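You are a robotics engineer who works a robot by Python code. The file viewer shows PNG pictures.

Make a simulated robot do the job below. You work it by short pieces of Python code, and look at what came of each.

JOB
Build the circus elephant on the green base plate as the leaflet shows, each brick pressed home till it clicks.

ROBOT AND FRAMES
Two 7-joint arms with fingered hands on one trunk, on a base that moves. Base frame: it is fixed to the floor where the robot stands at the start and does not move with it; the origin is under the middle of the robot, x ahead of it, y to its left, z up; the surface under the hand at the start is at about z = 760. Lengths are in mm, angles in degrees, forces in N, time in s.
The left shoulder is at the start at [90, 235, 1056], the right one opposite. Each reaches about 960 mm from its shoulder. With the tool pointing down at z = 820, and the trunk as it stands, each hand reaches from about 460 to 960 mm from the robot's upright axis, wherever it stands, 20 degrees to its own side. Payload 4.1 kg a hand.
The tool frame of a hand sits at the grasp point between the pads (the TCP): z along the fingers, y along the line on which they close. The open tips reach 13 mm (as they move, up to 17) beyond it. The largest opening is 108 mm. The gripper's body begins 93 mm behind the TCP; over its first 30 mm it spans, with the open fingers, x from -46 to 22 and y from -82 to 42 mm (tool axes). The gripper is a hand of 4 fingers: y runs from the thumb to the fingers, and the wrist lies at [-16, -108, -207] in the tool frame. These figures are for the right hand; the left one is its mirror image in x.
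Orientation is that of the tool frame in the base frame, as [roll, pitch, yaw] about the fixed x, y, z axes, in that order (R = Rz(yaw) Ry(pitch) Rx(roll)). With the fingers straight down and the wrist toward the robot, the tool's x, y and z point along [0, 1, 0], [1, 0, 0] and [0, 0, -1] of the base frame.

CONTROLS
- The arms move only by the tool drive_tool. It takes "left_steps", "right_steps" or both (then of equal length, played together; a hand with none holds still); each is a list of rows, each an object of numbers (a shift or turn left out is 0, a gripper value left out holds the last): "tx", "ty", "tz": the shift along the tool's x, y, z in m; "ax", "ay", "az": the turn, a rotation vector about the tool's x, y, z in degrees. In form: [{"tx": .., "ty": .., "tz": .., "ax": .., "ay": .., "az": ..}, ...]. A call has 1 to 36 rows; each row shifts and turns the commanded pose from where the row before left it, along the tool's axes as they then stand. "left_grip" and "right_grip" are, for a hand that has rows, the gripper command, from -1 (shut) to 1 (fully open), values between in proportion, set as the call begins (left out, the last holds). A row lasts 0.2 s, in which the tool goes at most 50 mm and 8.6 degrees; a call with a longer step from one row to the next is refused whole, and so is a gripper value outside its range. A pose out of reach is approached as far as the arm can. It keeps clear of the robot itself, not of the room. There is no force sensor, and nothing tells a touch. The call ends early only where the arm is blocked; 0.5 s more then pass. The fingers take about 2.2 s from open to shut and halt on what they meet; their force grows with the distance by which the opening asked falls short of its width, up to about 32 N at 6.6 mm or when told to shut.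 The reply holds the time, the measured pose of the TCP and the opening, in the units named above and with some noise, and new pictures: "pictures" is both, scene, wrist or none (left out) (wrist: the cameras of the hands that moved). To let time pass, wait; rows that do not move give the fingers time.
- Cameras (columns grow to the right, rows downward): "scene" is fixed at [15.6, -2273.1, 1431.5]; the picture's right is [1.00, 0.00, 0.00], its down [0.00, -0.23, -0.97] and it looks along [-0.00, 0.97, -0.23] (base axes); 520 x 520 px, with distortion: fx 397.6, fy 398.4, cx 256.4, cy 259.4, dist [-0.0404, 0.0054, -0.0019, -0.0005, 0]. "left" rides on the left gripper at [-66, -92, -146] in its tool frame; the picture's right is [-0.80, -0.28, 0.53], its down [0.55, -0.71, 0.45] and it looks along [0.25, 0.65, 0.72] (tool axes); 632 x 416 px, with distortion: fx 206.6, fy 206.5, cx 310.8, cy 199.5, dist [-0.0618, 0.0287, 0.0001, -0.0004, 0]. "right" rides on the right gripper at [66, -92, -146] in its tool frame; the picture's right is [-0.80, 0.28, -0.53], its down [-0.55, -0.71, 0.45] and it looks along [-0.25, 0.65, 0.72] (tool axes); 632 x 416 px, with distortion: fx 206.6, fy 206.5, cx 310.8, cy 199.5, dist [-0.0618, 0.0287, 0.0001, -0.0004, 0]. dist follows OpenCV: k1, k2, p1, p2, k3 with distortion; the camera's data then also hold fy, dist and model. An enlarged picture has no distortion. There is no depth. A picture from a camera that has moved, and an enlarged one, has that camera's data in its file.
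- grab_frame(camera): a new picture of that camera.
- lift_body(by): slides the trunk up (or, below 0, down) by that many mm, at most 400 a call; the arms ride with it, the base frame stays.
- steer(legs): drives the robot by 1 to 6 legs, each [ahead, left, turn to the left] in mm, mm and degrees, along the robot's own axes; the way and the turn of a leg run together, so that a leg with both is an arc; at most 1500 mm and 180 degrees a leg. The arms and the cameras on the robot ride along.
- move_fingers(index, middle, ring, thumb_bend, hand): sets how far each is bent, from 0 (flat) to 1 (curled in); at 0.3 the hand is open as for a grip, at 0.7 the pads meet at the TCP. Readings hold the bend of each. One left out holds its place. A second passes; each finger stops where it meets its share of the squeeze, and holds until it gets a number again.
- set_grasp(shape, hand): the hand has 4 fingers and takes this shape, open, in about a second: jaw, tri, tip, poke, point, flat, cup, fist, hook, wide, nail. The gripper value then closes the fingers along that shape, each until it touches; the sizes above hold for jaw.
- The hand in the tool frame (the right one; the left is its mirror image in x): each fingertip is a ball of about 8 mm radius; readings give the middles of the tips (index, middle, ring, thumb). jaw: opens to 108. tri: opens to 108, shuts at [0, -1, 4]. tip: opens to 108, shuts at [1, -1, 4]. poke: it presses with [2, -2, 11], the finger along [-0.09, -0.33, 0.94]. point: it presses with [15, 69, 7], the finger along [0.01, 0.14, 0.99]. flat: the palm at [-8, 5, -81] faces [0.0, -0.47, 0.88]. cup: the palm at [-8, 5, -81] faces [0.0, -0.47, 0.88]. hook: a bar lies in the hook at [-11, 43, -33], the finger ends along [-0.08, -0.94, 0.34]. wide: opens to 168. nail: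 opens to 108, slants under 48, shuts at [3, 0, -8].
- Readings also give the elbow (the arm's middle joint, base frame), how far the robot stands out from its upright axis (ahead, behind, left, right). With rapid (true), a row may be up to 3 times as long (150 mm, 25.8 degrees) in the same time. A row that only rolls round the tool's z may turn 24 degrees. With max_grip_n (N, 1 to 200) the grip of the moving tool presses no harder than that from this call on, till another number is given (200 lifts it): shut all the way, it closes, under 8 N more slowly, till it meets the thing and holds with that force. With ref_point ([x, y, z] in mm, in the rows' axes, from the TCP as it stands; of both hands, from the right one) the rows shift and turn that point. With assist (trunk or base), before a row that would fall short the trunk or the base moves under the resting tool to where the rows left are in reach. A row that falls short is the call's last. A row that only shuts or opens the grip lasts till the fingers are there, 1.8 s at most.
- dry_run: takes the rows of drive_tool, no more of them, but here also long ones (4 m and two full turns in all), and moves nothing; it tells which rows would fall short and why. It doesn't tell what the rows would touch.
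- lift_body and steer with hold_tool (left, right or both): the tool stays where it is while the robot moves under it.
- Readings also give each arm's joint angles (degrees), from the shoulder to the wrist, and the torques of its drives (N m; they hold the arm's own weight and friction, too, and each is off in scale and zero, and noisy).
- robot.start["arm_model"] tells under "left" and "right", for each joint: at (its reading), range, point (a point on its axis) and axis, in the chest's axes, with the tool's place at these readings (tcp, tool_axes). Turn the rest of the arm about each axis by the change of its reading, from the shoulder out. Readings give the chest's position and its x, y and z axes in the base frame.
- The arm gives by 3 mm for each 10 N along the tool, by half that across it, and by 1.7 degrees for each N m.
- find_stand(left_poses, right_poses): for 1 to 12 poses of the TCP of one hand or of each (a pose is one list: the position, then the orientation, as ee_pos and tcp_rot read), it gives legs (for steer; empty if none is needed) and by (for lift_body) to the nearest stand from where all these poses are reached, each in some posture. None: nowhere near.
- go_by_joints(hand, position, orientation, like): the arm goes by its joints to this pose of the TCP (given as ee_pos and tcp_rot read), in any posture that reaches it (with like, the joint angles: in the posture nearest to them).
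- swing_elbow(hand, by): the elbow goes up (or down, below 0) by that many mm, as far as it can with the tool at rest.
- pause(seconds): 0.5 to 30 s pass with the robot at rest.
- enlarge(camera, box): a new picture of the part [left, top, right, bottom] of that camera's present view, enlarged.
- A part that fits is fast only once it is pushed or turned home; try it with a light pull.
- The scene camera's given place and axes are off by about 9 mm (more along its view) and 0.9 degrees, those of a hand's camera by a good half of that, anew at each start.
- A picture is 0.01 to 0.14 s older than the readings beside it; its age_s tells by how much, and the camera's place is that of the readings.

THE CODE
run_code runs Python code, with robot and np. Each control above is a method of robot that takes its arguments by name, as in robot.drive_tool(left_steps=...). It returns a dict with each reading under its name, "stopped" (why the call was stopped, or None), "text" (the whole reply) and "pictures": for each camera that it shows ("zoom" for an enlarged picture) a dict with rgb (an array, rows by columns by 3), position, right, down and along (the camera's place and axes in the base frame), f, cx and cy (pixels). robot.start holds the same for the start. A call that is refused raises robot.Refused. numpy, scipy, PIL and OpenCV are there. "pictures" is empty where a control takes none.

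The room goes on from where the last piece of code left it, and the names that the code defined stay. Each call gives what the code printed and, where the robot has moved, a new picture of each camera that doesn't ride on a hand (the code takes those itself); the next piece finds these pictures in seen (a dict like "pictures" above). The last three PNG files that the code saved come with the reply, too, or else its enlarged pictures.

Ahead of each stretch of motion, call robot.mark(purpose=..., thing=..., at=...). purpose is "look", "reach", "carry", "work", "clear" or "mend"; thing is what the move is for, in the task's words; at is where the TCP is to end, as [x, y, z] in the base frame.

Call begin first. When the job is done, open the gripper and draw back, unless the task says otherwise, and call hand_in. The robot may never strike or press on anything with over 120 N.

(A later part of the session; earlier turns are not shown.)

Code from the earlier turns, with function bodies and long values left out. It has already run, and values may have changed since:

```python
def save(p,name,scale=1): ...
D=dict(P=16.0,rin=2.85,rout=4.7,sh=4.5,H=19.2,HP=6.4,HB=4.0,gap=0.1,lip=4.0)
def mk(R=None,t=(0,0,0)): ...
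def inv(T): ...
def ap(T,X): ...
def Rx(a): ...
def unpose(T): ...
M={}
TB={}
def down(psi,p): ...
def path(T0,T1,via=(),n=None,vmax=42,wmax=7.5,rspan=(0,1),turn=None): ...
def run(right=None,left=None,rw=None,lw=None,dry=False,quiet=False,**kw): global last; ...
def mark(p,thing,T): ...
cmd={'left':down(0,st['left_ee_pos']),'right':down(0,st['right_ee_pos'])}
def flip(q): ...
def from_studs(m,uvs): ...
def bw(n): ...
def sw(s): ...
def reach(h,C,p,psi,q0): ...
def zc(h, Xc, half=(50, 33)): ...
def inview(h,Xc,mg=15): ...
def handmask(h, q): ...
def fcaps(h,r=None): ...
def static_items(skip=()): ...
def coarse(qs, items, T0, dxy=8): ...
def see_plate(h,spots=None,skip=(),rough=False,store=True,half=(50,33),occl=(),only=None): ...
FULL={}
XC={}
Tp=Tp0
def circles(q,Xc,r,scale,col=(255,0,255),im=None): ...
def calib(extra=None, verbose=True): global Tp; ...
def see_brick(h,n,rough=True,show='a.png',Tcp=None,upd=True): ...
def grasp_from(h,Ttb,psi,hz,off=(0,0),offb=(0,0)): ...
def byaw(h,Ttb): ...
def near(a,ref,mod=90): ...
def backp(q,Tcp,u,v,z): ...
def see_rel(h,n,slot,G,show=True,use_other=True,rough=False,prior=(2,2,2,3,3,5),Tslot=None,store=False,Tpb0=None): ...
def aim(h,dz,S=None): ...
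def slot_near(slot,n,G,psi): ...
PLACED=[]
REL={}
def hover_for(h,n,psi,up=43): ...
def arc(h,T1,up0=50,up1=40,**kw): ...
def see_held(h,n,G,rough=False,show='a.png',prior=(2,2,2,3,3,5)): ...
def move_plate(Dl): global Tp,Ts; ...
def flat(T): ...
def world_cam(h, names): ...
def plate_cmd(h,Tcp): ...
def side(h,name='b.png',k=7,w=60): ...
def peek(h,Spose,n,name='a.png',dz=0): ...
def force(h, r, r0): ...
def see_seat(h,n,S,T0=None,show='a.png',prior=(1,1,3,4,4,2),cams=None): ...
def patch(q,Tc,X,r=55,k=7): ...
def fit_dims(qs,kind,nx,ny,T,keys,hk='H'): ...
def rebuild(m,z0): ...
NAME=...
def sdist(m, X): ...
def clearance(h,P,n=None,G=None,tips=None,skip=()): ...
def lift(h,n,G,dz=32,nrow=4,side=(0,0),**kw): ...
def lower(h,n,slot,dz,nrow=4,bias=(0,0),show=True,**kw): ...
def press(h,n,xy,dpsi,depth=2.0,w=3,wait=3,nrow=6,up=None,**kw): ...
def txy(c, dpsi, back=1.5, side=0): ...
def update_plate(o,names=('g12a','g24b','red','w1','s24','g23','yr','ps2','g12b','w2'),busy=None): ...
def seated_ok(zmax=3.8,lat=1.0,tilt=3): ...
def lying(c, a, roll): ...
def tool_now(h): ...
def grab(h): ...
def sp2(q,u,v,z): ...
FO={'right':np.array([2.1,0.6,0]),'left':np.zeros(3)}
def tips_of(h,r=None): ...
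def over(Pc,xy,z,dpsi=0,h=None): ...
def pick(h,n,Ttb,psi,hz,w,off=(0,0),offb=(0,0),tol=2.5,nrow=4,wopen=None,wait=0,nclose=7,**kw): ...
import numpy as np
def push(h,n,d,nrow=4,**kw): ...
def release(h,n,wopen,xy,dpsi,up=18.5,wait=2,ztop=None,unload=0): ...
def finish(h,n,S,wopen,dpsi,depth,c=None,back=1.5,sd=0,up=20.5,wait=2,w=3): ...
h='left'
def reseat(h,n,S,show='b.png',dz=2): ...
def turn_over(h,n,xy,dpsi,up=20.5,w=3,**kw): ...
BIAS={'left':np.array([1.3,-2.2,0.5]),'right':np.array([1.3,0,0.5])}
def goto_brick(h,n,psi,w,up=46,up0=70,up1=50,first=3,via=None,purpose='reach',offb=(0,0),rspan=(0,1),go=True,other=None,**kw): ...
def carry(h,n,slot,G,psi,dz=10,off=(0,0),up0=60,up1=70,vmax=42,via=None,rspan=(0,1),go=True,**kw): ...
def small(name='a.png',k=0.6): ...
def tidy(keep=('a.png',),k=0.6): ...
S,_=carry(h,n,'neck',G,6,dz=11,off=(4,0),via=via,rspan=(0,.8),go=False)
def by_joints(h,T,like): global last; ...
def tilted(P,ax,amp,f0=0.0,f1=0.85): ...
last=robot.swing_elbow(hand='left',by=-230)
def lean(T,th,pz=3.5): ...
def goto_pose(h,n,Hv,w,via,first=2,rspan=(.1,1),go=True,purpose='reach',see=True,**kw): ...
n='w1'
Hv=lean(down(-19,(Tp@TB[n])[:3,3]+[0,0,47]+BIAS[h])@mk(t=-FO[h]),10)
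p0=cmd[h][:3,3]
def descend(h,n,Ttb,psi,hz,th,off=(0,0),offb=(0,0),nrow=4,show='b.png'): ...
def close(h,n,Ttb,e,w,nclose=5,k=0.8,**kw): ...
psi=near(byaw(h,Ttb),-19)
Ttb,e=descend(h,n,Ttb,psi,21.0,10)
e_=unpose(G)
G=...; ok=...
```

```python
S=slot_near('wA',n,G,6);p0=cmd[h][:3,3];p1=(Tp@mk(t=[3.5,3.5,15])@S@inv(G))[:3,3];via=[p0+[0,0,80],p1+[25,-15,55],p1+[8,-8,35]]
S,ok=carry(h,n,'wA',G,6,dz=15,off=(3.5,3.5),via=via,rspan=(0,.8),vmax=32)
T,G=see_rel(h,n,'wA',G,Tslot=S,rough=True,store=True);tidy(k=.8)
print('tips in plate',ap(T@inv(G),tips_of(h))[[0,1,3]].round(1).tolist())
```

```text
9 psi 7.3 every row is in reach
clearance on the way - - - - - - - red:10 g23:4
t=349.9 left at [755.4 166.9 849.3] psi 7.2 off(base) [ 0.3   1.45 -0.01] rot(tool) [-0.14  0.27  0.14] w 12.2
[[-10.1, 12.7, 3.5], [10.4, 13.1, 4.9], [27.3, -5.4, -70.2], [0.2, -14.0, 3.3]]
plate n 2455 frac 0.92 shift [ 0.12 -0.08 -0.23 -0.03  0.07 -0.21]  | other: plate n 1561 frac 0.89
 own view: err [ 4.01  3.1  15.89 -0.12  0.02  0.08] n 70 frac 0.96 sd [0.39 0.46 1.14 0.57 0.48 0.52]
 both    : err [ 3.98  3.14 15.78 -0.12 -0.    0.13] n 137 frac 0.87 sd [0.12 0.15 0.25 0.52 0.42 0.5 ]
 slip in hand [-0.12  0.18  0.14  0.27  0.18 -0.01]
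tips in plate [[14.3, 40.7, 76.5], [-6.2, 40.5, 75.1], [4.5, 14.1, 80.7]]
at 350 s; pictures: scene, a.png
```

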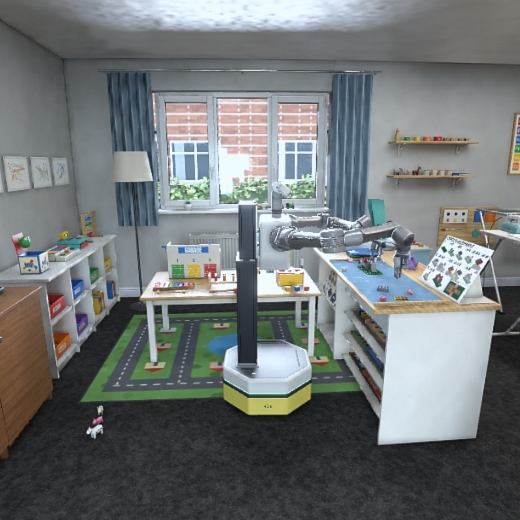

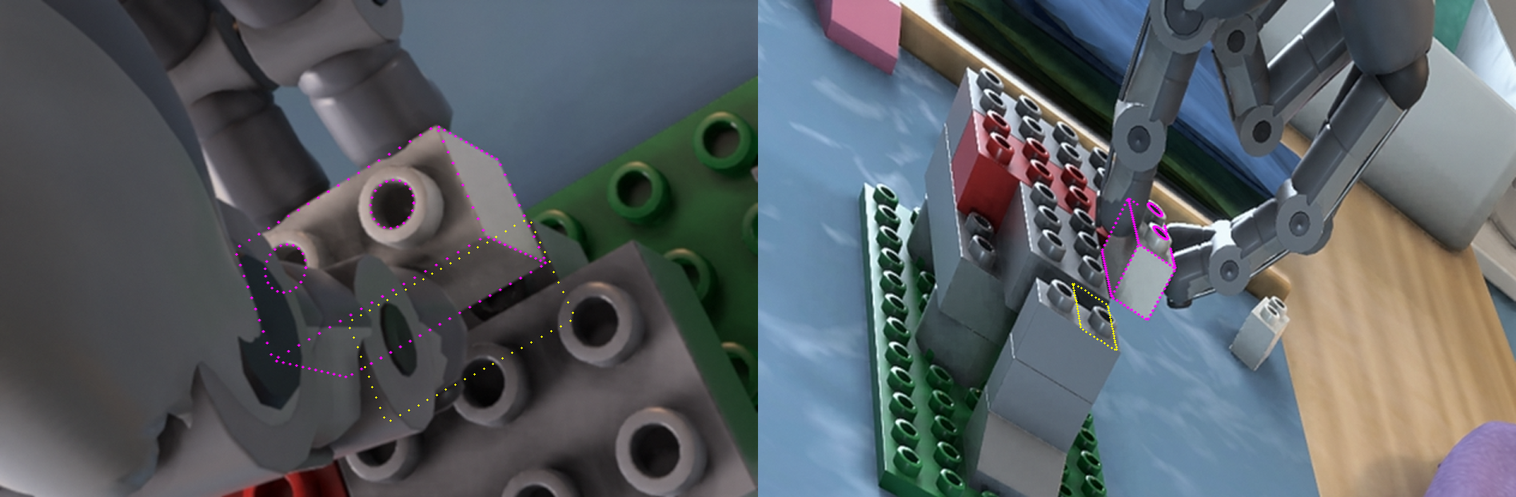

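```python
T,G=lower(h,n,'wA',7.3,rough=True,nrow=5);tidy(k=.8)
print('tips in plate',ap(T@inv(G),tips_of(h))[[0,1,3]].round(1).tolist())
```

```text
t=351.4 left at [749.8 170.7 844.2] psi 7.2 off(base) [-1.68  1.67  3.37] rot(tool) [-0.03  0.14 -0.07] w 12.4
[[-10.1, 12.7, 3.5], [10.4, 13.1, 4.9], [27.3, -5.4, -70.2], [0.2, -15.2, 2.2]]
plate n 2249 frac 0.90 shift [-0.13 -0.17 -0.45  0.03  0.07 -0.13]  | other: plate n 1491 frac 0.89
 own view: err [-0.28 -0.34 11.3  -0.36 -0.06 -0.02] n 61 frac 0.94 sd [0.41 0.5  1.17 1.   0.49 0.55]
 both    : err [-0.31 -0.28 11.16 -0.33 -0.11 -0.02] n 118 frac 0.94 sd [0.12 0.17 0.25 0.87 0.43 0.55]
 slip in hand [ 0.01  0.11  0.04  0.16  0.05 -0.11]
tips in plate [[10.0, 37.4, 71.8], [-10.5, 37.2, 70.5], [0.2, 9.8, 77.3]]
at 351 s; pictures: scene, a.png
```

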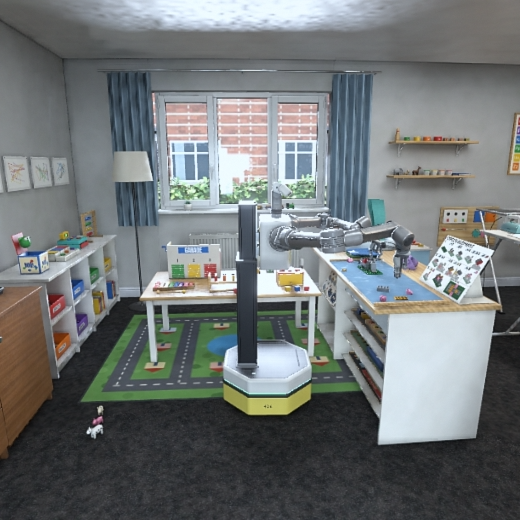

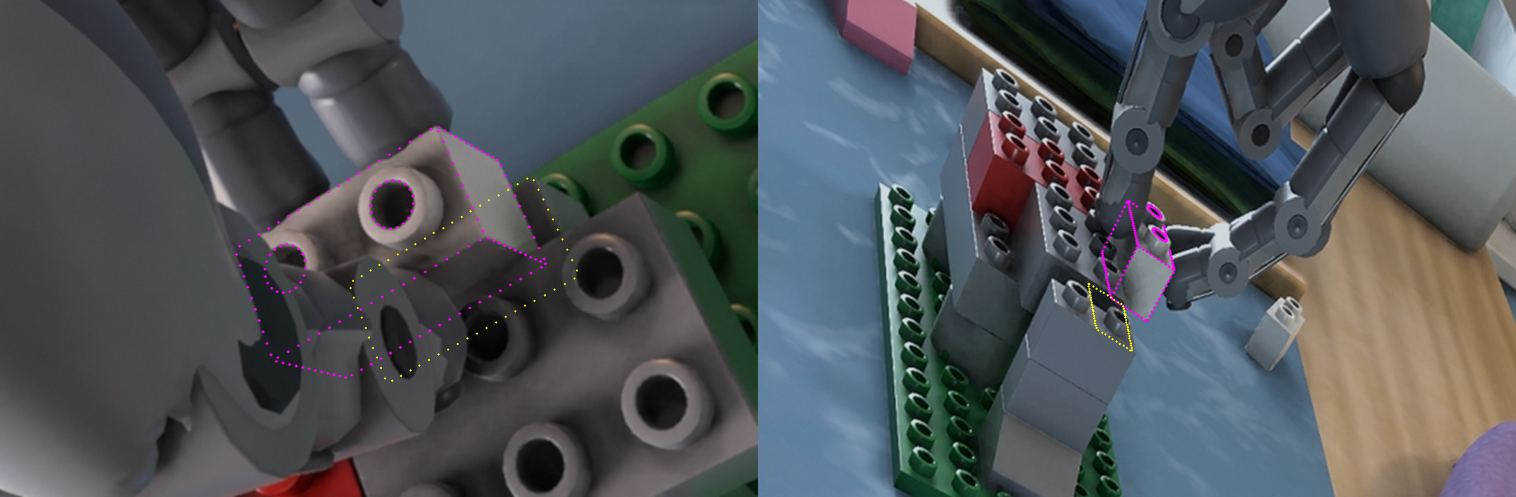

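```python
A=aim(h,11.2+3.3,mk(t=[-0.1,-0.35,0])@S);print(A[:3,3]-cmd[h][:3,3]);mark('carry',NAME[n],A)
run(left=path(cmd[h],A,n=2))
T,G=see_rel(h,n,'wA',G,Tslot=S,rough=True);tidy(k=.8)
```

```text
[-0.17 -0.27  3.34]
t=352.3 left at [749.8 170.6 844.4] psi 7.4 off(base) [-1.51  1.84  0.22] rot(tool) [ 0.11  0.13 -0.15] w 12.5
plate n 2264 frac 0.90 shift [ 0.18  0.03 -0.57 -0.03  0.05 -0.07]  | other: plate n 1476 frac 0.88
 own view: err [-0.2  -0.17 11.65  0.3   0.03 -0.02] n 60 frac 0.92 sd [0.42 0.5  1.17 0.99 0.49 0.54]
 both    : err [-0.27 -0.01 11.34  0.41 -0.06 -0.02] n 118 frac 0.93 sd [0.12 0.16 0.24 0.86 0.43 0.54]
 slip in hand [-0.   -0.06 -0.06 -0.4  -0.    0.02]
at 352 s; pictures: scene, a.png
```

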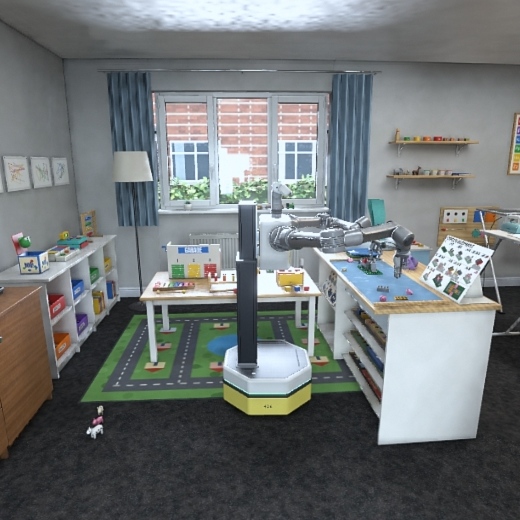

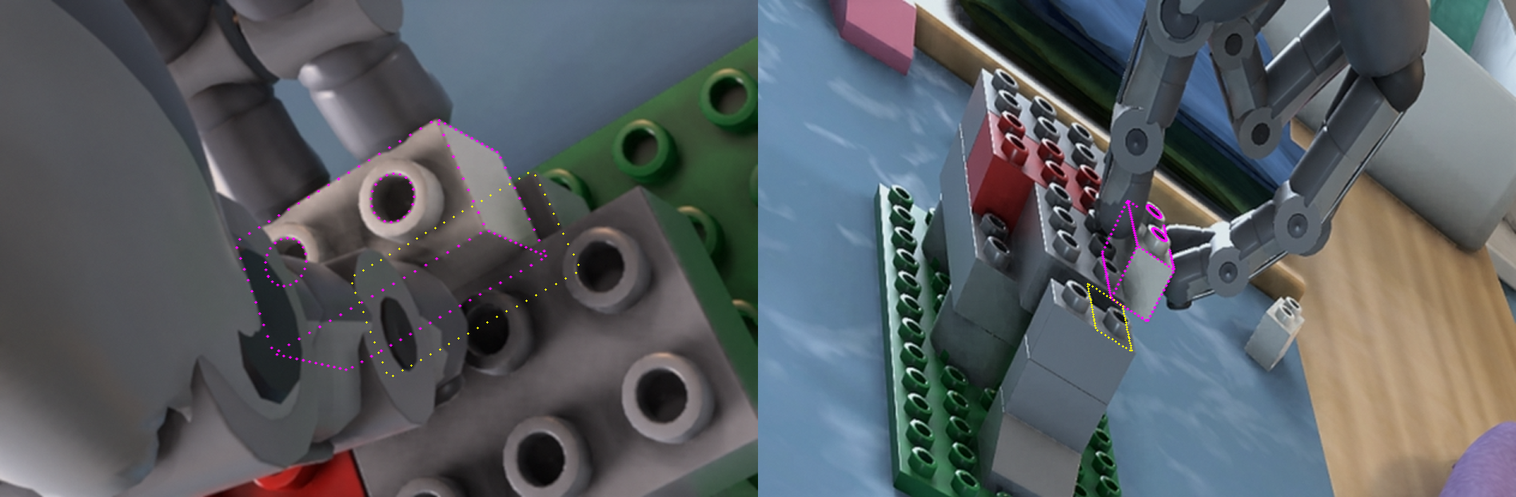

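```python
mark('carry',NAME[n],cmd[h])
run(left=[cmd[h]]*2,lw=20);print(last['left_fingertips'])
T=see_seat(h,n,S,mk(t=[0,0,2.5])@S,prior=(2,2,3,8,8,4));tidy(k=.8)
```

```text
t=353.8 left at [750.2 170.8 843.5] psi 7.4 off(base) [-1.11  2.04 -0.68] rot(tool) [ 0.11  0.13 -0.15] w 19.0
[[-10.1, 17.2, 5.2], [9.2, 16.8, 4.1], [26.8, -6.4, -69.4], [1.1, -18.4, 3.1]]
  left plate n 1392 frac 0.90 shift [ 0.2  -0.38 -0.18 -0.11  0.04 -0.08]
  right plate n 2179 frac 0.88 shift [-1.17  0.41 -0.19 -0.01  0.04 -0.18]
w1 seat err [ 0.03  0.08  2.94 -2.59 -0.73 -0.12] n 154 frac 0.96 sd [0.12 0.14 0.23 0.88 0.47 0.55]
at 354 s; pictures: scene, a.png
```

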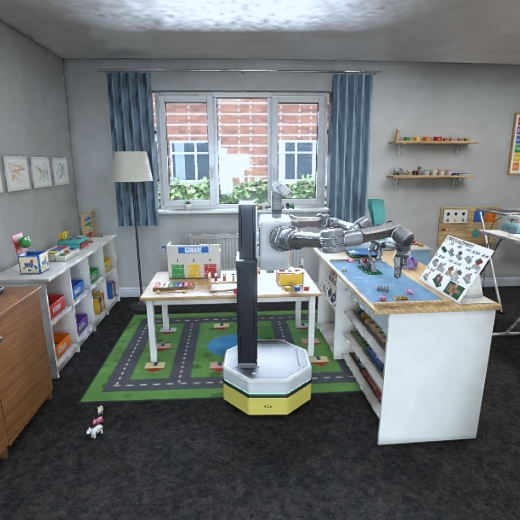

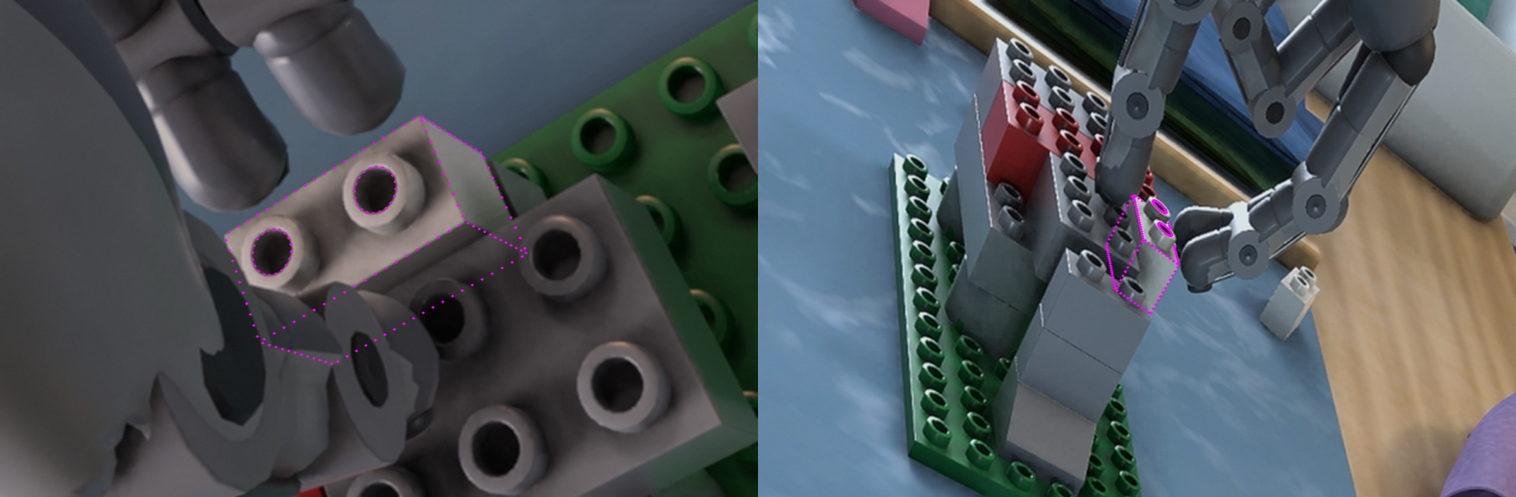

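```python
def tip_at(h,Pc,R,p,idx=(0,1)):
    """command with orientation R that puts the middle of these fingertips at the plate point p"""
    c=tips_of(h)[list(idx)].mean(0);return mk(R,ap(Pc,p)-R@c)
Pc=plate_cmd(h,REL['Tc']);zt=S[2,3]+19.2+D['sh'];R=lean(down(unpose(Pc)[5]+90,[0,0,0]),10)[:3,:3]
A=tip_at(h,Pc,R,[0,22,zt+15]);B=tip_at(h,Pc,R,[0,21.5,zt-0.5]);p0=cmd[h][:3,3]
P=path(cmd[h],A,[np.r_[p0[:2],A[2,3]+3]]*2,n=4)+path(A,B,n=5)
print([ap(inv(Pc)@T_,tips_of(h)[:2].mean(0)).round(1).tolist() for T_ in P],ap(inv(Pc)@B,tips_of(h)[3]))
mark('work',NAME[n]+': press home',B);r0=last;run(left=P);print(last['left_fingertips'],force(h,last,r0))
T=see_seat(h,n,S,prior=(2,2,3,8,8,4));tidy(k=.8)
```

```text
[[0.4, 41.1, 74.0], [0.4, 38.1, 83.7], [0.1, 27.4, 83.5], [-0.0, 22.0, 82.6], [-0.0, 21.9, 80.8], [-0.0, 21.8, 77.1], [-0.0, 21.7, 72.6], [-0.0, 21.6, 68.9], [-0.0, 21.5, 67.1]] [ -1.55 -13.1   74.76]
t=356.0 left at [731.8 169.2 849.3] psi 6.2 off(base) [-0.1   1.87  6.17] rot(tool) [-0.8  -0.29  0.06] w 19.8
[[-9.3, 14.3, 2.1], [9.7, 17.2, 4.3], [26.9, -6.8, -59.9], [1.1, -18.4, 3.1]] [ -1.12   1.49 -13.76]
  left plate n 1353 frac 0.89 shift [-0.37 -0.09 -0.58 -0.05  0.09 -0.16]
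  right plate n 2239 frac 0.89 shift [-0.67 -0.5  -1.42  0.03 -0.12 -0.25]
w1 seat err [-0.04  0.26 -0.24  1.44 -0.46 -0.37] n 61 frac 0.88 sd [0.29 0.24 0.45 1.32 0.89 0.8 ]
at 356 s; pictures: scene, a.png
```

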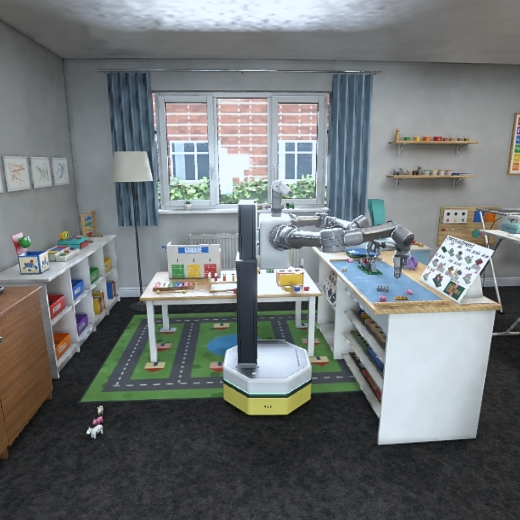

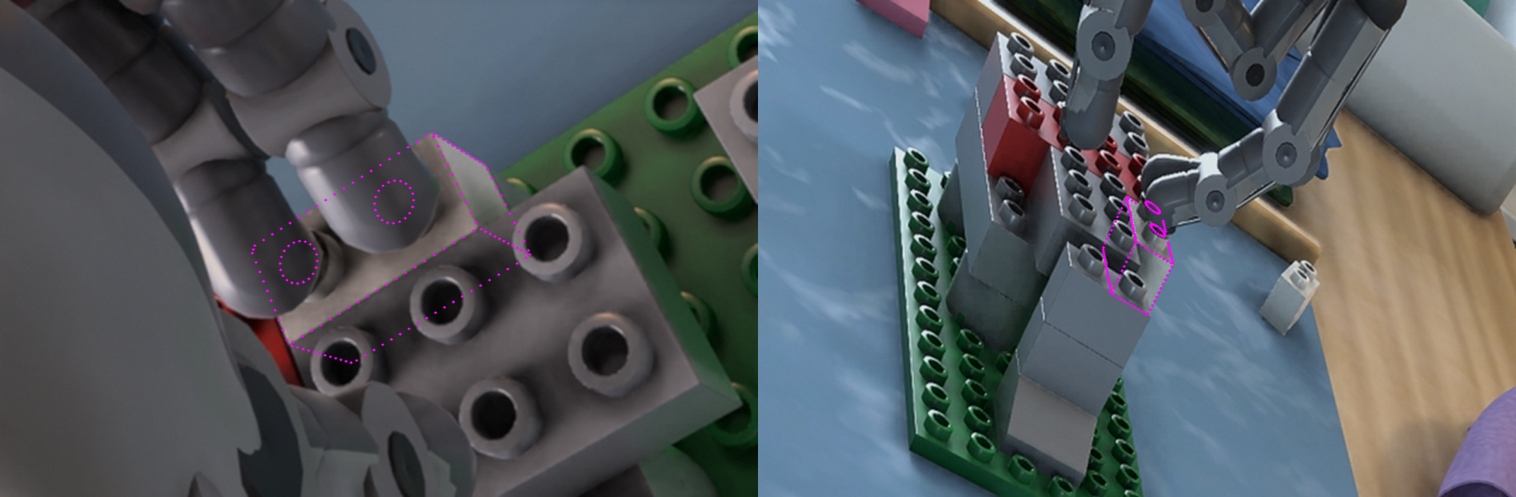

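```python
PLACED.append(n);TB[n]=S
n='w2';print(unpose(Tp@TB[n]))
Hv=lean(down(-24,(Tp@TB[n])[:3,3]+[0,0,47]+BIAS[h])@mk(t=-FO[h]),-13);p0=cmd[h][:3,3]
Ttb=goto_pose(h,n,Hv,32,[p0+[0,0,60],p0+[0,0,60],Hv[:3,3]+[0,0,70]])
T_=see_seat(h,'w1',TB['w1'],show=None,cams=('right',))
psi=near(byaw(h,Ttb),-24);print(psi)
Ttb,e=descend(h,n,Ttb,psi,22.3,-13);tidy(('b.png',))
```

```text
[867.73 370.7  767.68   0.03  -0.05  65.89]
10 every row is in reach
tip-w1:-2 tip-w1:16 - - - - - - - tip-w2:14
t=359.0 left at [866.9 372.  815.8] psi -23.8 off(base) [-0.77  2.89  0.71] rot(tool) [-0.   -0.05 -0.22] w 28.9
[[-9.0, 23.2, 4.5], [9.2, 23.0, 5.6], [26.9, -6.8, -59.9], [2.4, -25.2, 3.2]] [58.1, 66.7, -59.1, 85.2, 77.8, -34.8, 9.3]
w2 n 102 rms 0.40 frac 0.95 vs predicted [-0.84 -0.31 -0.22 -0.01  0.02  2.19] sd [0.24 0.54 0.68 0.19 0.18 0.48]
brick in tool [  -1.4    -9.34   46.6  -166.89    0.57   -1.77]
  right plate n 2583 frac 0.90 shift [-0.53 -0.61 -1.28  0.04 -0.15 -0.21]
w1 seat err [ 0.07  0.29 -0.12  1.07 -0.24 -0.1 ] n 85 frac 0.93 sd [0.94 0.42 0.37 1.71 1.   1.34]
-22.14448870209189
t=360.0 left at [865.1 370.5 789.3] psi -22.2 off(base) [-1.89  2.67 -0.49] rot(tool) [-0.   -0.01  0.05] w 28.9
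w2 n 111 rms 0.41 frac 0.92 vs predicted [ 0.07  1.01 -0.67 -0.01 -0.01  0.56] sd [0.24 0.53 0.54 0.19 0.18 0.44]
off [ 0.55 -0.02  0.57] tips in brick [[-9.9, -22.6, 23.8], [8.3, -22.9, 22.6], [2.2, 24.7, 14.1]]
at 360 s; pictures: scene, b.png
```

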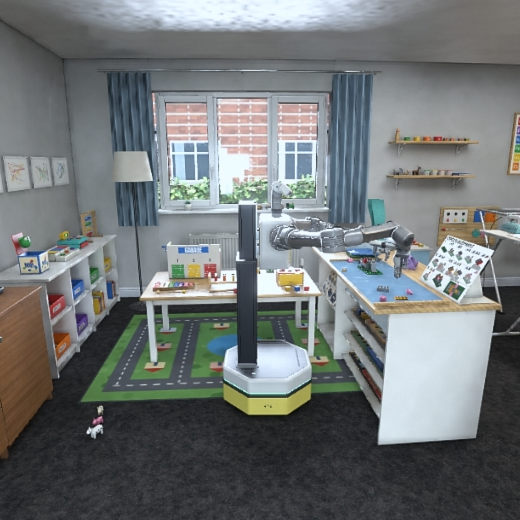

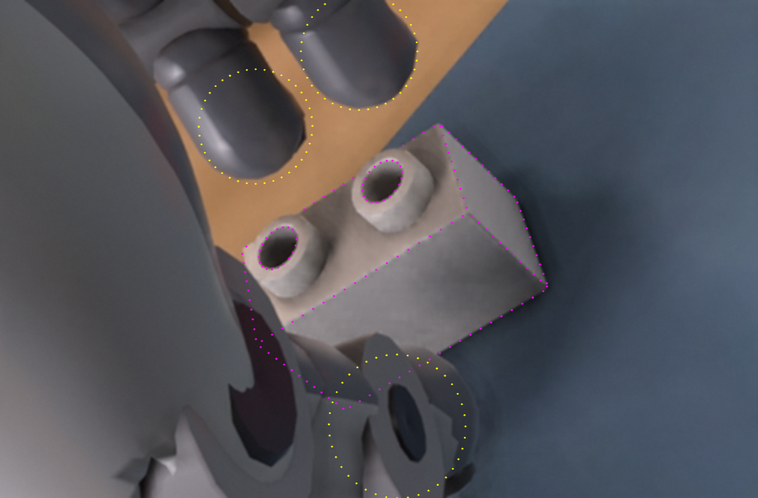

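```python
G,ok=close(h,n,Ttb,np.array([0.5,-0.2,0.7]),8,max_grip_n=8);print(ok,last['left_fingertips'])
e_=unpose(G)
if ok and abs((e_[3]%360)-193)<7:
    G,ok=lift(h,n,G,26,side=(-2,-2));print(ok,'tips in brick',ap(inv(G),tips_of(h))[[0,1,3]].round(1).tolist())
tidy()
```

```text
t=362.1 left at [865.3 371.  788.9] psi -22.2 off(base) [-1.82  2.79 -0.31] rot(tool) [-0.   -0.01  0.05] w 13.2
w2 in tool [   0.13   -4.47   21.29 -167.69   -0.63   -3.7 ] n 41 frac 0.55 slip [-0.    1.19  0.45 -0.69  1.49  2.63]
tips in brick [[-10.2, -13.2, 19.9], [9.0, -14.2, 21.0], [0.3, 13.9, 16.0]]
True [[-8.8, 12.6, 4.5], [10.5, 12.6, 3.9], [27.3, -4.8, -69.5], [0.0, -15.3, 2.7]]
t=363.4 left at [865.2 368.5 816.2] psi -22.2 off(base) [0.08 2.29 0.99] rot(tool) [-0.   -0.01  0.05] w 12.5
[[-10.0, 13.2, 4.9], [10.0, 13.0, 4.4], [27.4, -4.9, -71.2], [0.0, -15.3, 2.7]]
w2 in tool [   0.2    -1.57   21.41 -174.59    0.     -1.39] n 74 frac 0.94 slip [-0.11 -2.85  0.5  -6.88 -0.98 -2.18]
True tips in brick [[-10.6, -13.6, 17.9], [9.4, -13.8, 18.4], [0.1, 14.7, 17.4]]
at 363 s; pictures: scene, a.png
```

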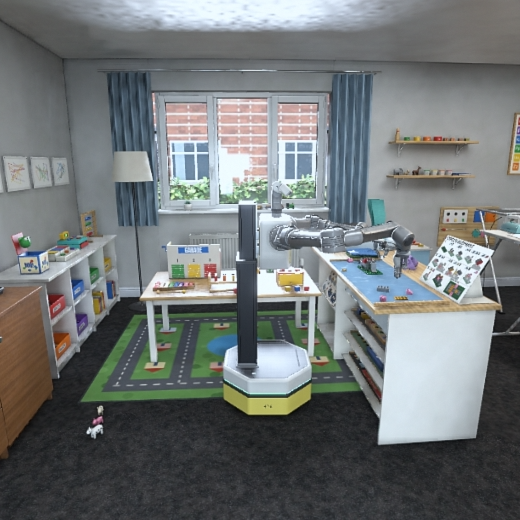

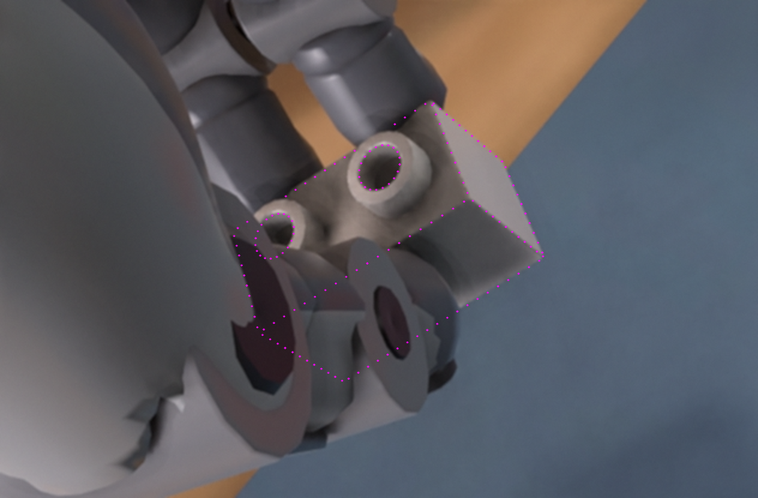

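```python
S=slot_near('wB',n,G,6);p0=cmd[h][:3,3];p1=(Tp@mk(t=[3.5,-3,18])@S@inv(G))[:3,3];via=[p0+[0,0,100],p1+[30,10,90],p1+[-8,-8,50]]
S,ok=carry(h,n,'wB',G,6,dz=18,off=(3.5,-3),via=via,rspan=(0,.8),vmax=34)
T,G=see_rel(h,n,'wB',G,Tslot=S,rough=True,store=True);tidy(k=.8)
print('tips in plate',ap(T@inv(G),tips_of(h))[[0,1,3]].round(1).tolist())
```

```text
13 psi 5.0 every row is in reach
clearance on the way - - - - - - - - - - - g23:10 g23:4
t=366.5 left at [698.1 161.4 851.4] psi 5.0 off(base) [-1.84  1.85 -0.24] rot(tool) [-0.19  0.01  0.03] w 12.6
[[-10.3, 12.5, 4.3], [8.1, 11.6, 3.9], [27.4, -4.9, -71.2], [0.0, -15.3, 2.7]]
plate n 1947 frac 0.89 shift [ 0.5  -0.22 -0.04 -0.06  0.05 -0.05]  | other: plate n 1494 frac 0.91
 own view: err [ 3.86 -3.59 19.36  1.22 -0.32 -1.22] n 71 frac 0.93 sd [0.42 0.68 0.96 0.68 0.5  0.56]
 both    : err [ 3.93 -3.77 19.79  1.53 -0.12 -1.19] n 161 frac 0.90 sd [0.11 0.17 0.19 0.57 0.39 0.48]
 slip in hand [-0.45  0.33  0.92 -1.31  0.13 -1.22]
tips in plate [[14.3, -14.7, 81.5], [-4.1, -15.2, 81.9], [3.4, -42.2, 80.4]]
at 367 s; pictures: scene, a.png
```

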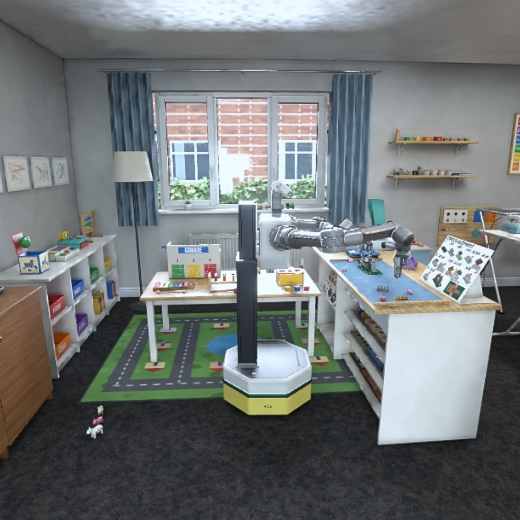

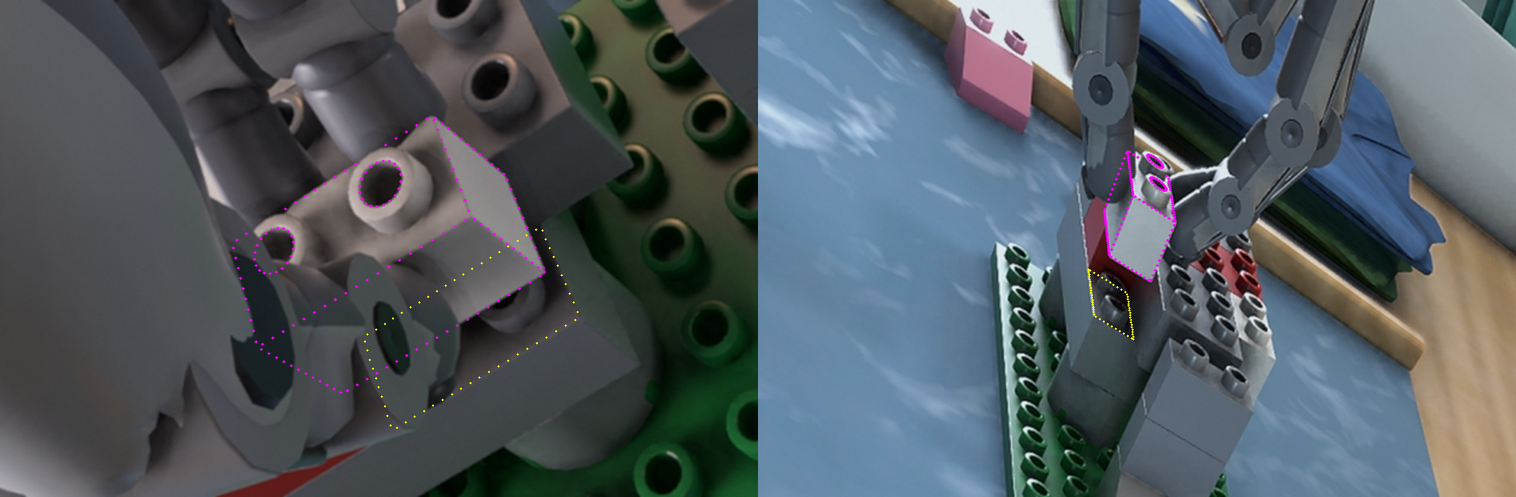

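```python
A=aim(h,13.9,mk(t=[0.1,-0.2,0])@S);p0=cmd[h][:3,3];p1=A[:3,3];mark('carry',NAME[n],A)
run(left=path(cmd[h],A,[np.r_[p0[:2]*.7+p1[:2]*.3,p1[2]]],n=4,rspan=(0,.7)));print(last['left_fingertips'])
T,G=see_rel(h,n,'wB',G,Tslot=S,rough=True);tidy(k=.8)
print('tips in plate',ap(T@inv(G),tips_of(h))[[0,1,3]].round(1).tolist())
```

```text
t=367.8 left at [700.1 165.  845.4] psi 6.0 off(base) [-3.48  1.22 -0.34] rot(tool) [-0.52  0.08  0.22] w 12.4
[[-10.3, 12.5, 4.3], [8.1, 11.6, 3.9], [27.4, -4.9, -71.2], [0.0, -15.3, 2.7]]
plate n 1859 frac 0.88 shift [-0.07  0.4  -1.16 -0.01  0.05 -0.06]  | other: plate n 1432 frac 0.90
 own view: err [ 0.54 -0.78 14.76  0.78 -0.38 -0.62] n 73 frac 0.92 sd [0.36 0.62 0.88 0.67 0.47 0.5 ]
 both    : err [ 0.47 -0.63 14.57  0.83 -0.4  -0.61] n 167 frac 0.93 sd [0.11 0.16 0.2  0.55 0.39 0.45]
 slip in hand [-0.09  0.08 -0.09 -0.61  0.47 -0.47]
tips in plate [[10.6, -10.9, 76.1], [-7.8, -11.7, 76.5], [0.1, -38.6, 75.6]]
at 368 s; pictures: scene, a.png
```

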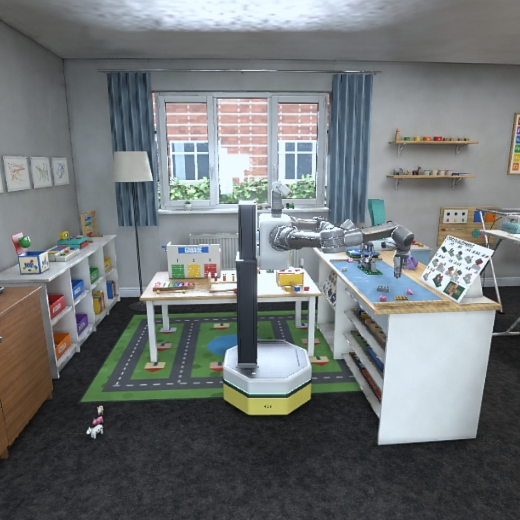

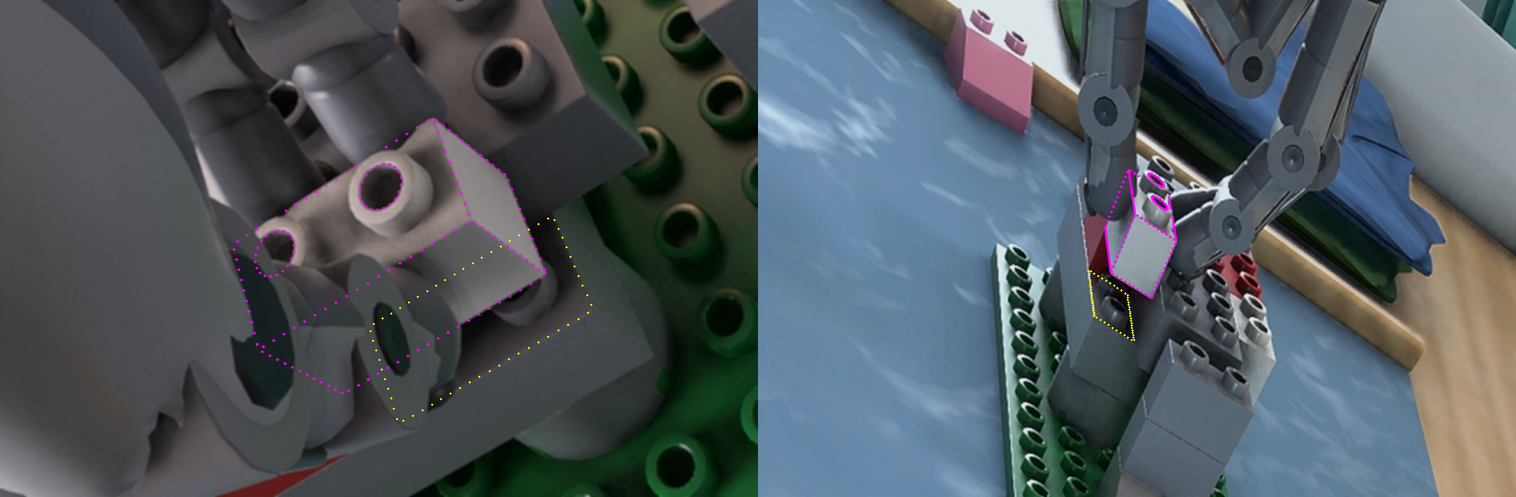

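```python
A=aim(h,14.9,mk(t=[-0.1,0.0,0])@S);mark('carry',NAME[n],A)
run(left=path(cmd[h],A,n=2))
T,G=see_rel(h,n,'wB',G,Tslot=S,rough=True,show=False);e=REL['e']
if abs(e[0])<0.4 and abs(e[1])<0.4:
    run(left=[cmd[h]]*2,lw=20);print(last['left_fingertips'])
    T=see_seat(h,n,S,mk(t=[0,0,2.5])@S,prior=(2,2,3,8,8,4));tidy(k=.8)
```

```text
t=368.7 left at [703.4 166.3 846.9] psi 6.9 off(base) [-1.05  1.99  0.84] rot(tool) [-0.35 -0.3  -0.11] w 13.2
plate n 1848 frac 0.88 shift [ 0.12 -0.   -0.67 -0.07  0.01 -0.12]  | other: plate n 1426 frac 0.89
 own view: err [-0.06 -0.37 15.21 -1.36 -1.02  0.8 ] n 74 frac 0.94 sd [0.36 0.62 0.91 0.66 0.48 0.51]
 both    : err [-0.13 -0.26 15.   -1.45 -1.05  0.81] n 164 frac 0.92 sd [0.11 0.18 0.2  0.56 0.4  0.47]
 slip in hand [-0.08  0.54  0.1   1.44  0.72  0.5 ]
t=370.3 left at [703.3 166.8 846.7] psi 6.9 off(base) [-1.15  2.49  0.64] rot(tool) [-0.44 -0.2  -0.11] w 19.0
[[-7.9, 14.5, 3.5], [8.9, 15.8, 4.3], [27.4, -4.9, -71.2], [0.1, -18.7, 3.2]]
  left plate n 1135 frac 0.89 shift [-0.23  0.81 -0.63 -0.01  0.   -0.13]
  right plate n 2072 frac 0.90 shift [-1.23 -0.28 -0.11  0.05 -0.04 -0.15]
w2 seat err [ 0.14 -0.17  3.74 -0.33  2.62 -0.08] n 221 frac 0.88 sd [0.11 0.15 0.2  0.53 0.41 0.4 ]
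at 370 s; pictures: scene, a.png
```

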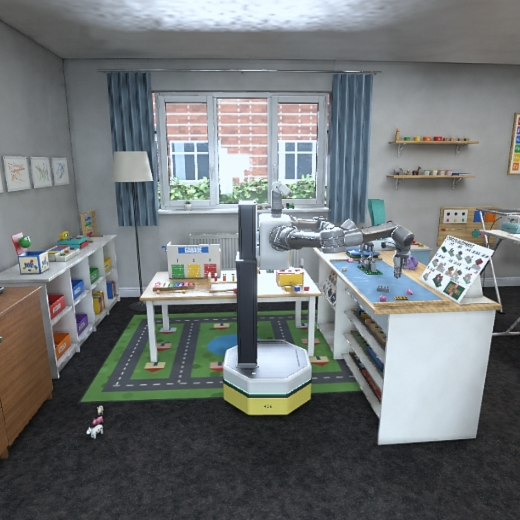

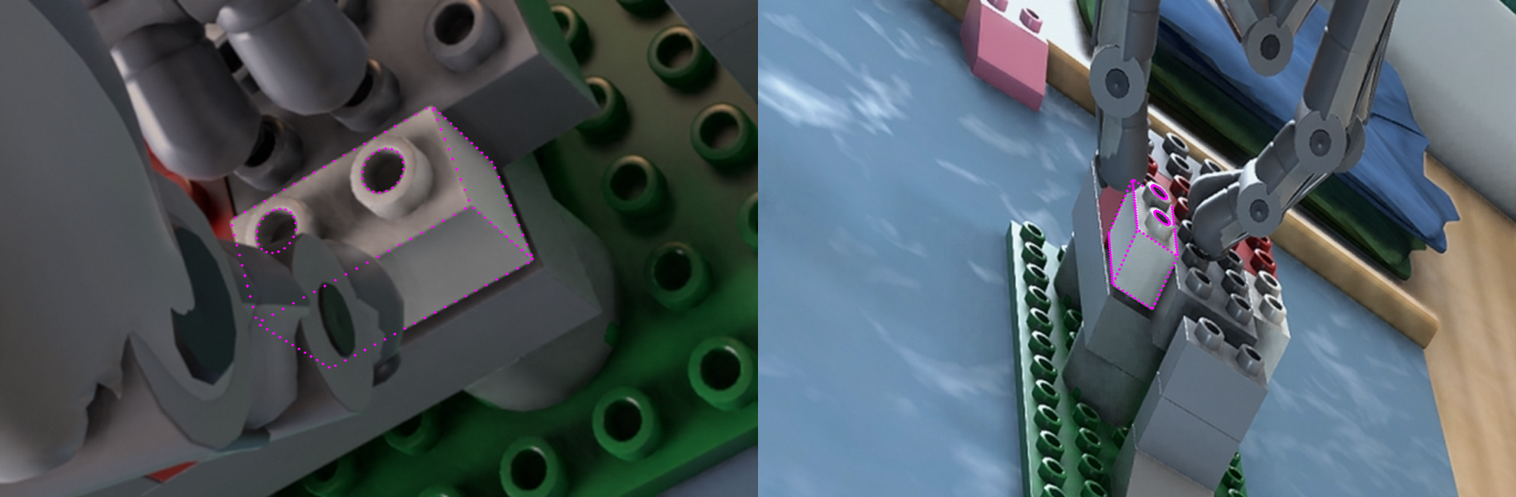

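```python
Pc=plate_cmd(h,REL['Tc']);zt=S[2,3]+19.2+D['sh'];R=lean(down(unpose(Pc)[5]+90,[0,0,0]),2)[:3,:3]
A=tip_at(h,Pc,R,[0,-26,zt+16]);B=tip_at(h,Pc,R,[0,-26,zt-1.5]);p0=cmd[h][:3,3]
P=path(cmd[h],A,[np.r_[p0[:2],A[2,3]+3]]*2,n=4)+path(A,B,n=5)
print([ap(inv(Pc)@T_,tips_of(h)[:2].mean(0)).round(1).tolist() for T_ in P])
mark('work',NAME[n]+': press home',B);r0=last;run(left=P);print(last['left_fingertips'],force(h,last,r0))
T=see_seat(h,n,S,prior=(2,2,3,8,8,4));tidy(k=.8)
```

```text
[[-1.6, -7.3, 80.9], [-1.1, -12.5, 86.1], [-0.4, -21.5, 84.6], [-0.0, -26.0, 83.6], [-0.0, -26.0, 81.5], [0.0, -26.0, 77.4], [0.0, -26.0, 72.3], [-0.0, -26.0, 68.2], [-0.0, -26.0, 66.1]]
t=372.6 left at [686.4 164.4 847.4] psi 6.2 off(base) [ 0.33  3.42 10.33] rot(tool) [-1.2  -0.3  -0.02] w 21.8
[[-9.1, 15.1, 3.7], [10.3, 17.3, 3.1], [27.2, -7.8, -59.6], [1.3, -18.6, 3.1]] [ -2.92  -1.14 -17.6 ]
  left plate n 1036 frac 0.88 shift [-0.8   0.45 -0.09 -0.03 -0.01 -0.07]
  right plate n 2196 frac 0.89 shift [-1.47 -0.58 -0.37  0.01 -0.13 -0.15]
w2 seat err [-0.01 -0.08 -0.47 -0.09 -0.79 -0.21] n 151 frac 0.84 sd [0.2  0.18 0.29 0.5  0.64 0.49]
at 373 s; pictures: scene, a.png
```

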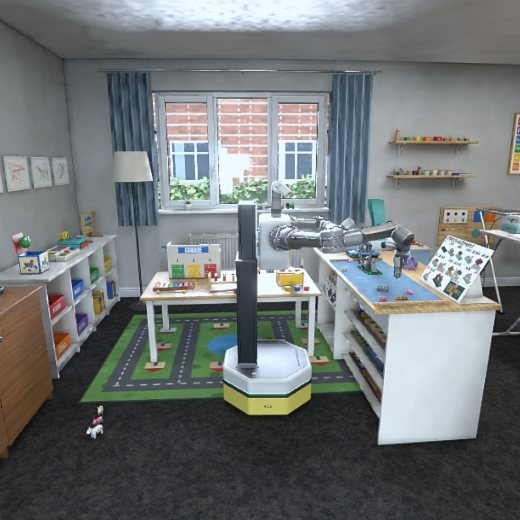

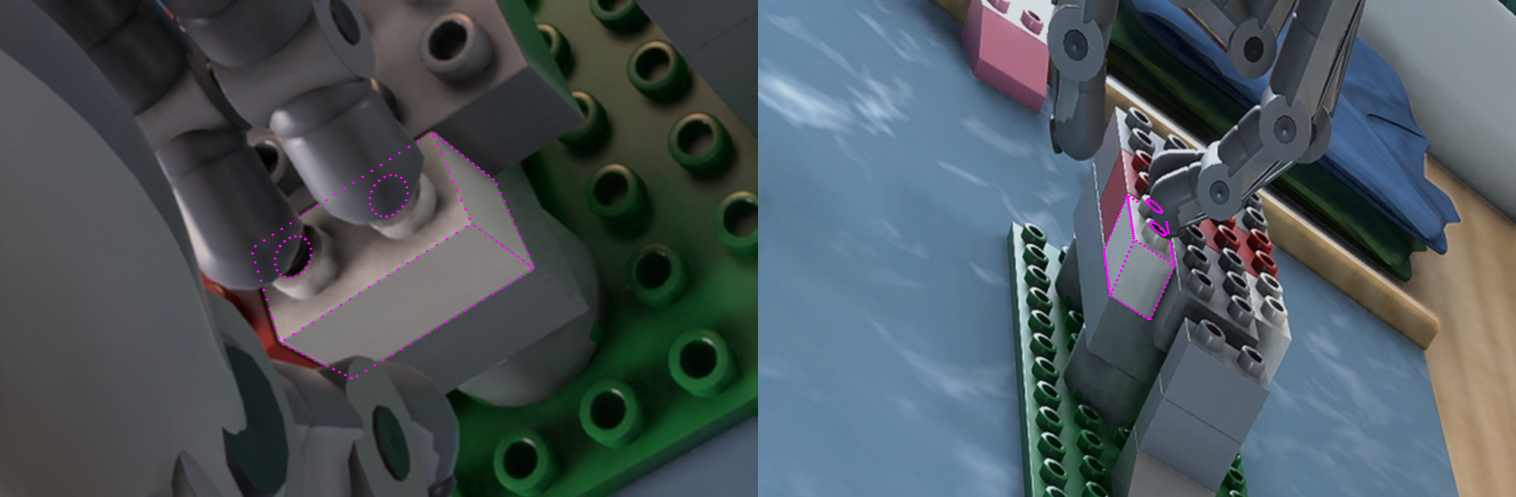

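```python
PLACED.append(n);TB[n]=S
n='s24';print(unpose(Tp@TB[n]))
Hv=down(46,ap(Tp@TB[n],[0,4,0])+[0,0,47]+BIAS[h])@mk(t=-FO[h]);p0=cmd[h][:3,3]
Ttb=goto_pose(h,n,Hv,80,[p0+[0,0,60],p0+[0,0,70],Hv[:3,3]+[0,0,90]])
grab(h);save(FULL[h],'b.png',1.5);tidy(('a.png','b.png'),.7)
```

```text
[ 732.24  373.49  767.69   -0.04    0.04 -133.59]
9 every row is in reach
tip-w2:-5 tip-w2:15 - - - - - - tip-s24:13
t=375.4 left at [735.9 369.6 813.5] psi 46.0 off(base) [-0.05  1.57 -1.69] rot(tool) [ 0.  -0.2  0. ] w 81.0
[[-10.2, 46.7, 4.2], [8.9, 47.7, 4.2], [27.2, -7.8, -59.6], [4.8, -47.4, 3.2]] [57.3, 68.3, -62.2, 112.9, 45.7, -91.9, 103.2]
s24 n 436 rms 0.45 frac 0.89 vs predicted [-0.28 -0.09 -1.52  0.12 -0.04  0.15] sd [0.19 0.13 0.34 0.14 0.16 0.11]
brick in tool [  4.36   0.49  47.56 179.88   0.04 -90.57]
at 375 s; pictures: scene, a.png, b.png
```

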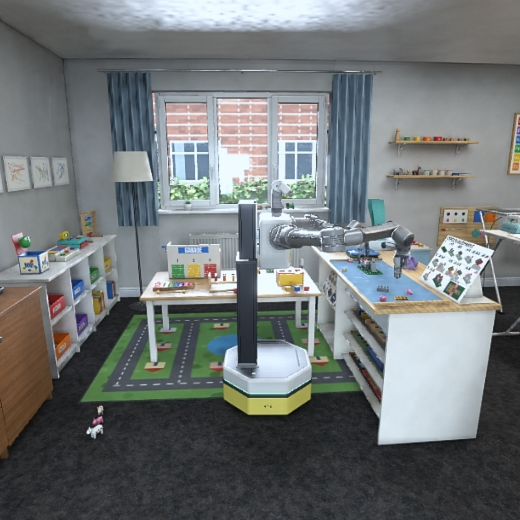

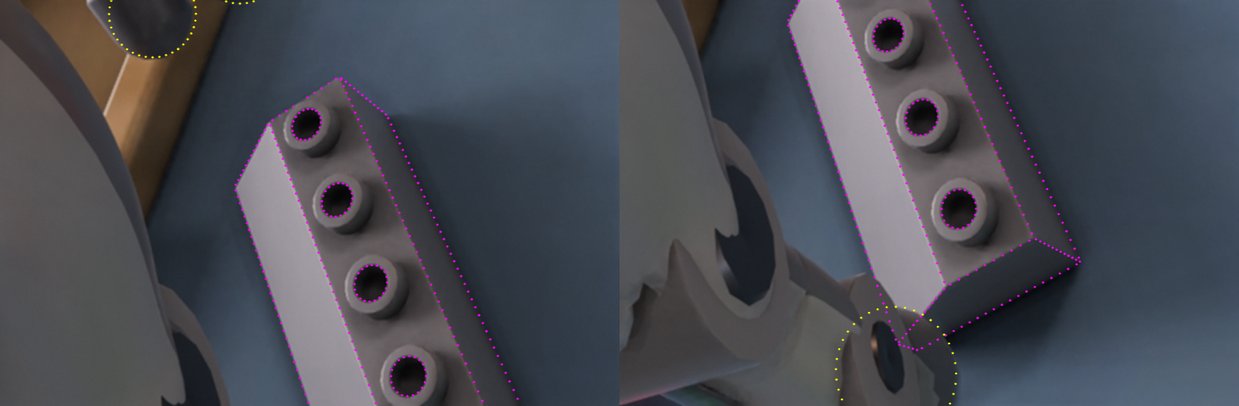

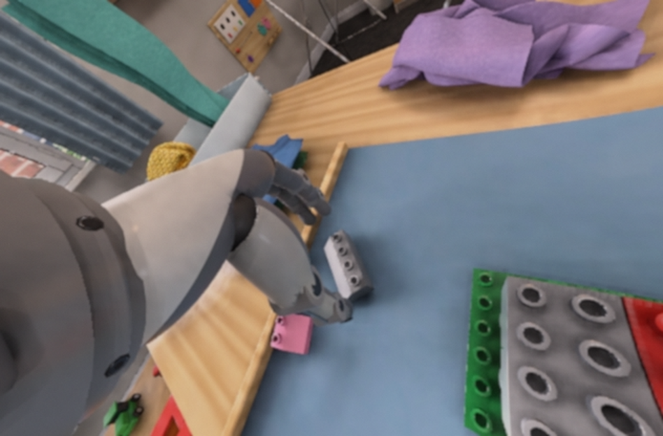

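```python
grab(h);Tcb=inv(XC[h])@Ttb;q=zc(h,ap(Tcb,[-M[n].a*.5,0,M[n].h*.6]));Bw=tool_now(h)@Ttb
for u,v in ((222,2),(148,212),(190,2),(104,115)):
    print([ap(Bw,backp(q,Tcb,u/.98,v/.98,z)).round(1).tolist() for z in (0,8,14)])
psi=near(byaw(h,Ttb),46);G_=grasp_from(h,Ttb,psi,15,offb=(0,4))
print(psi,ap(tool_now(h)@inv(cmd[h])@G_,tips_of(h)).round(1))
```

```text
[[780.4, 434.2, 766.2], [777.7, 427.0, 774.2], [775.8, 421.6, 780.2]]
[[732.8, 429.8, 766.1], [732.0, 422.8, 774.1], [731.5, 417.6, 780.1]]
[[778.9, 442.9, 766.2], [776.3, 435.4, 774.2], [774.4, 429.8, 780.2]]
[[749.2, 452.9, 766.1], [747.8, 445.0, 774.1], [746.8, 439.1, 780.1]]
46.57473596357008 [[774.8 397.9 777.1]
 [761.6 411.8 777. ]
 [709.9 384.2 840.7]
 [699.2 339.9 777.9]]
at 375 s; pictures: 1659_zoom.png
```

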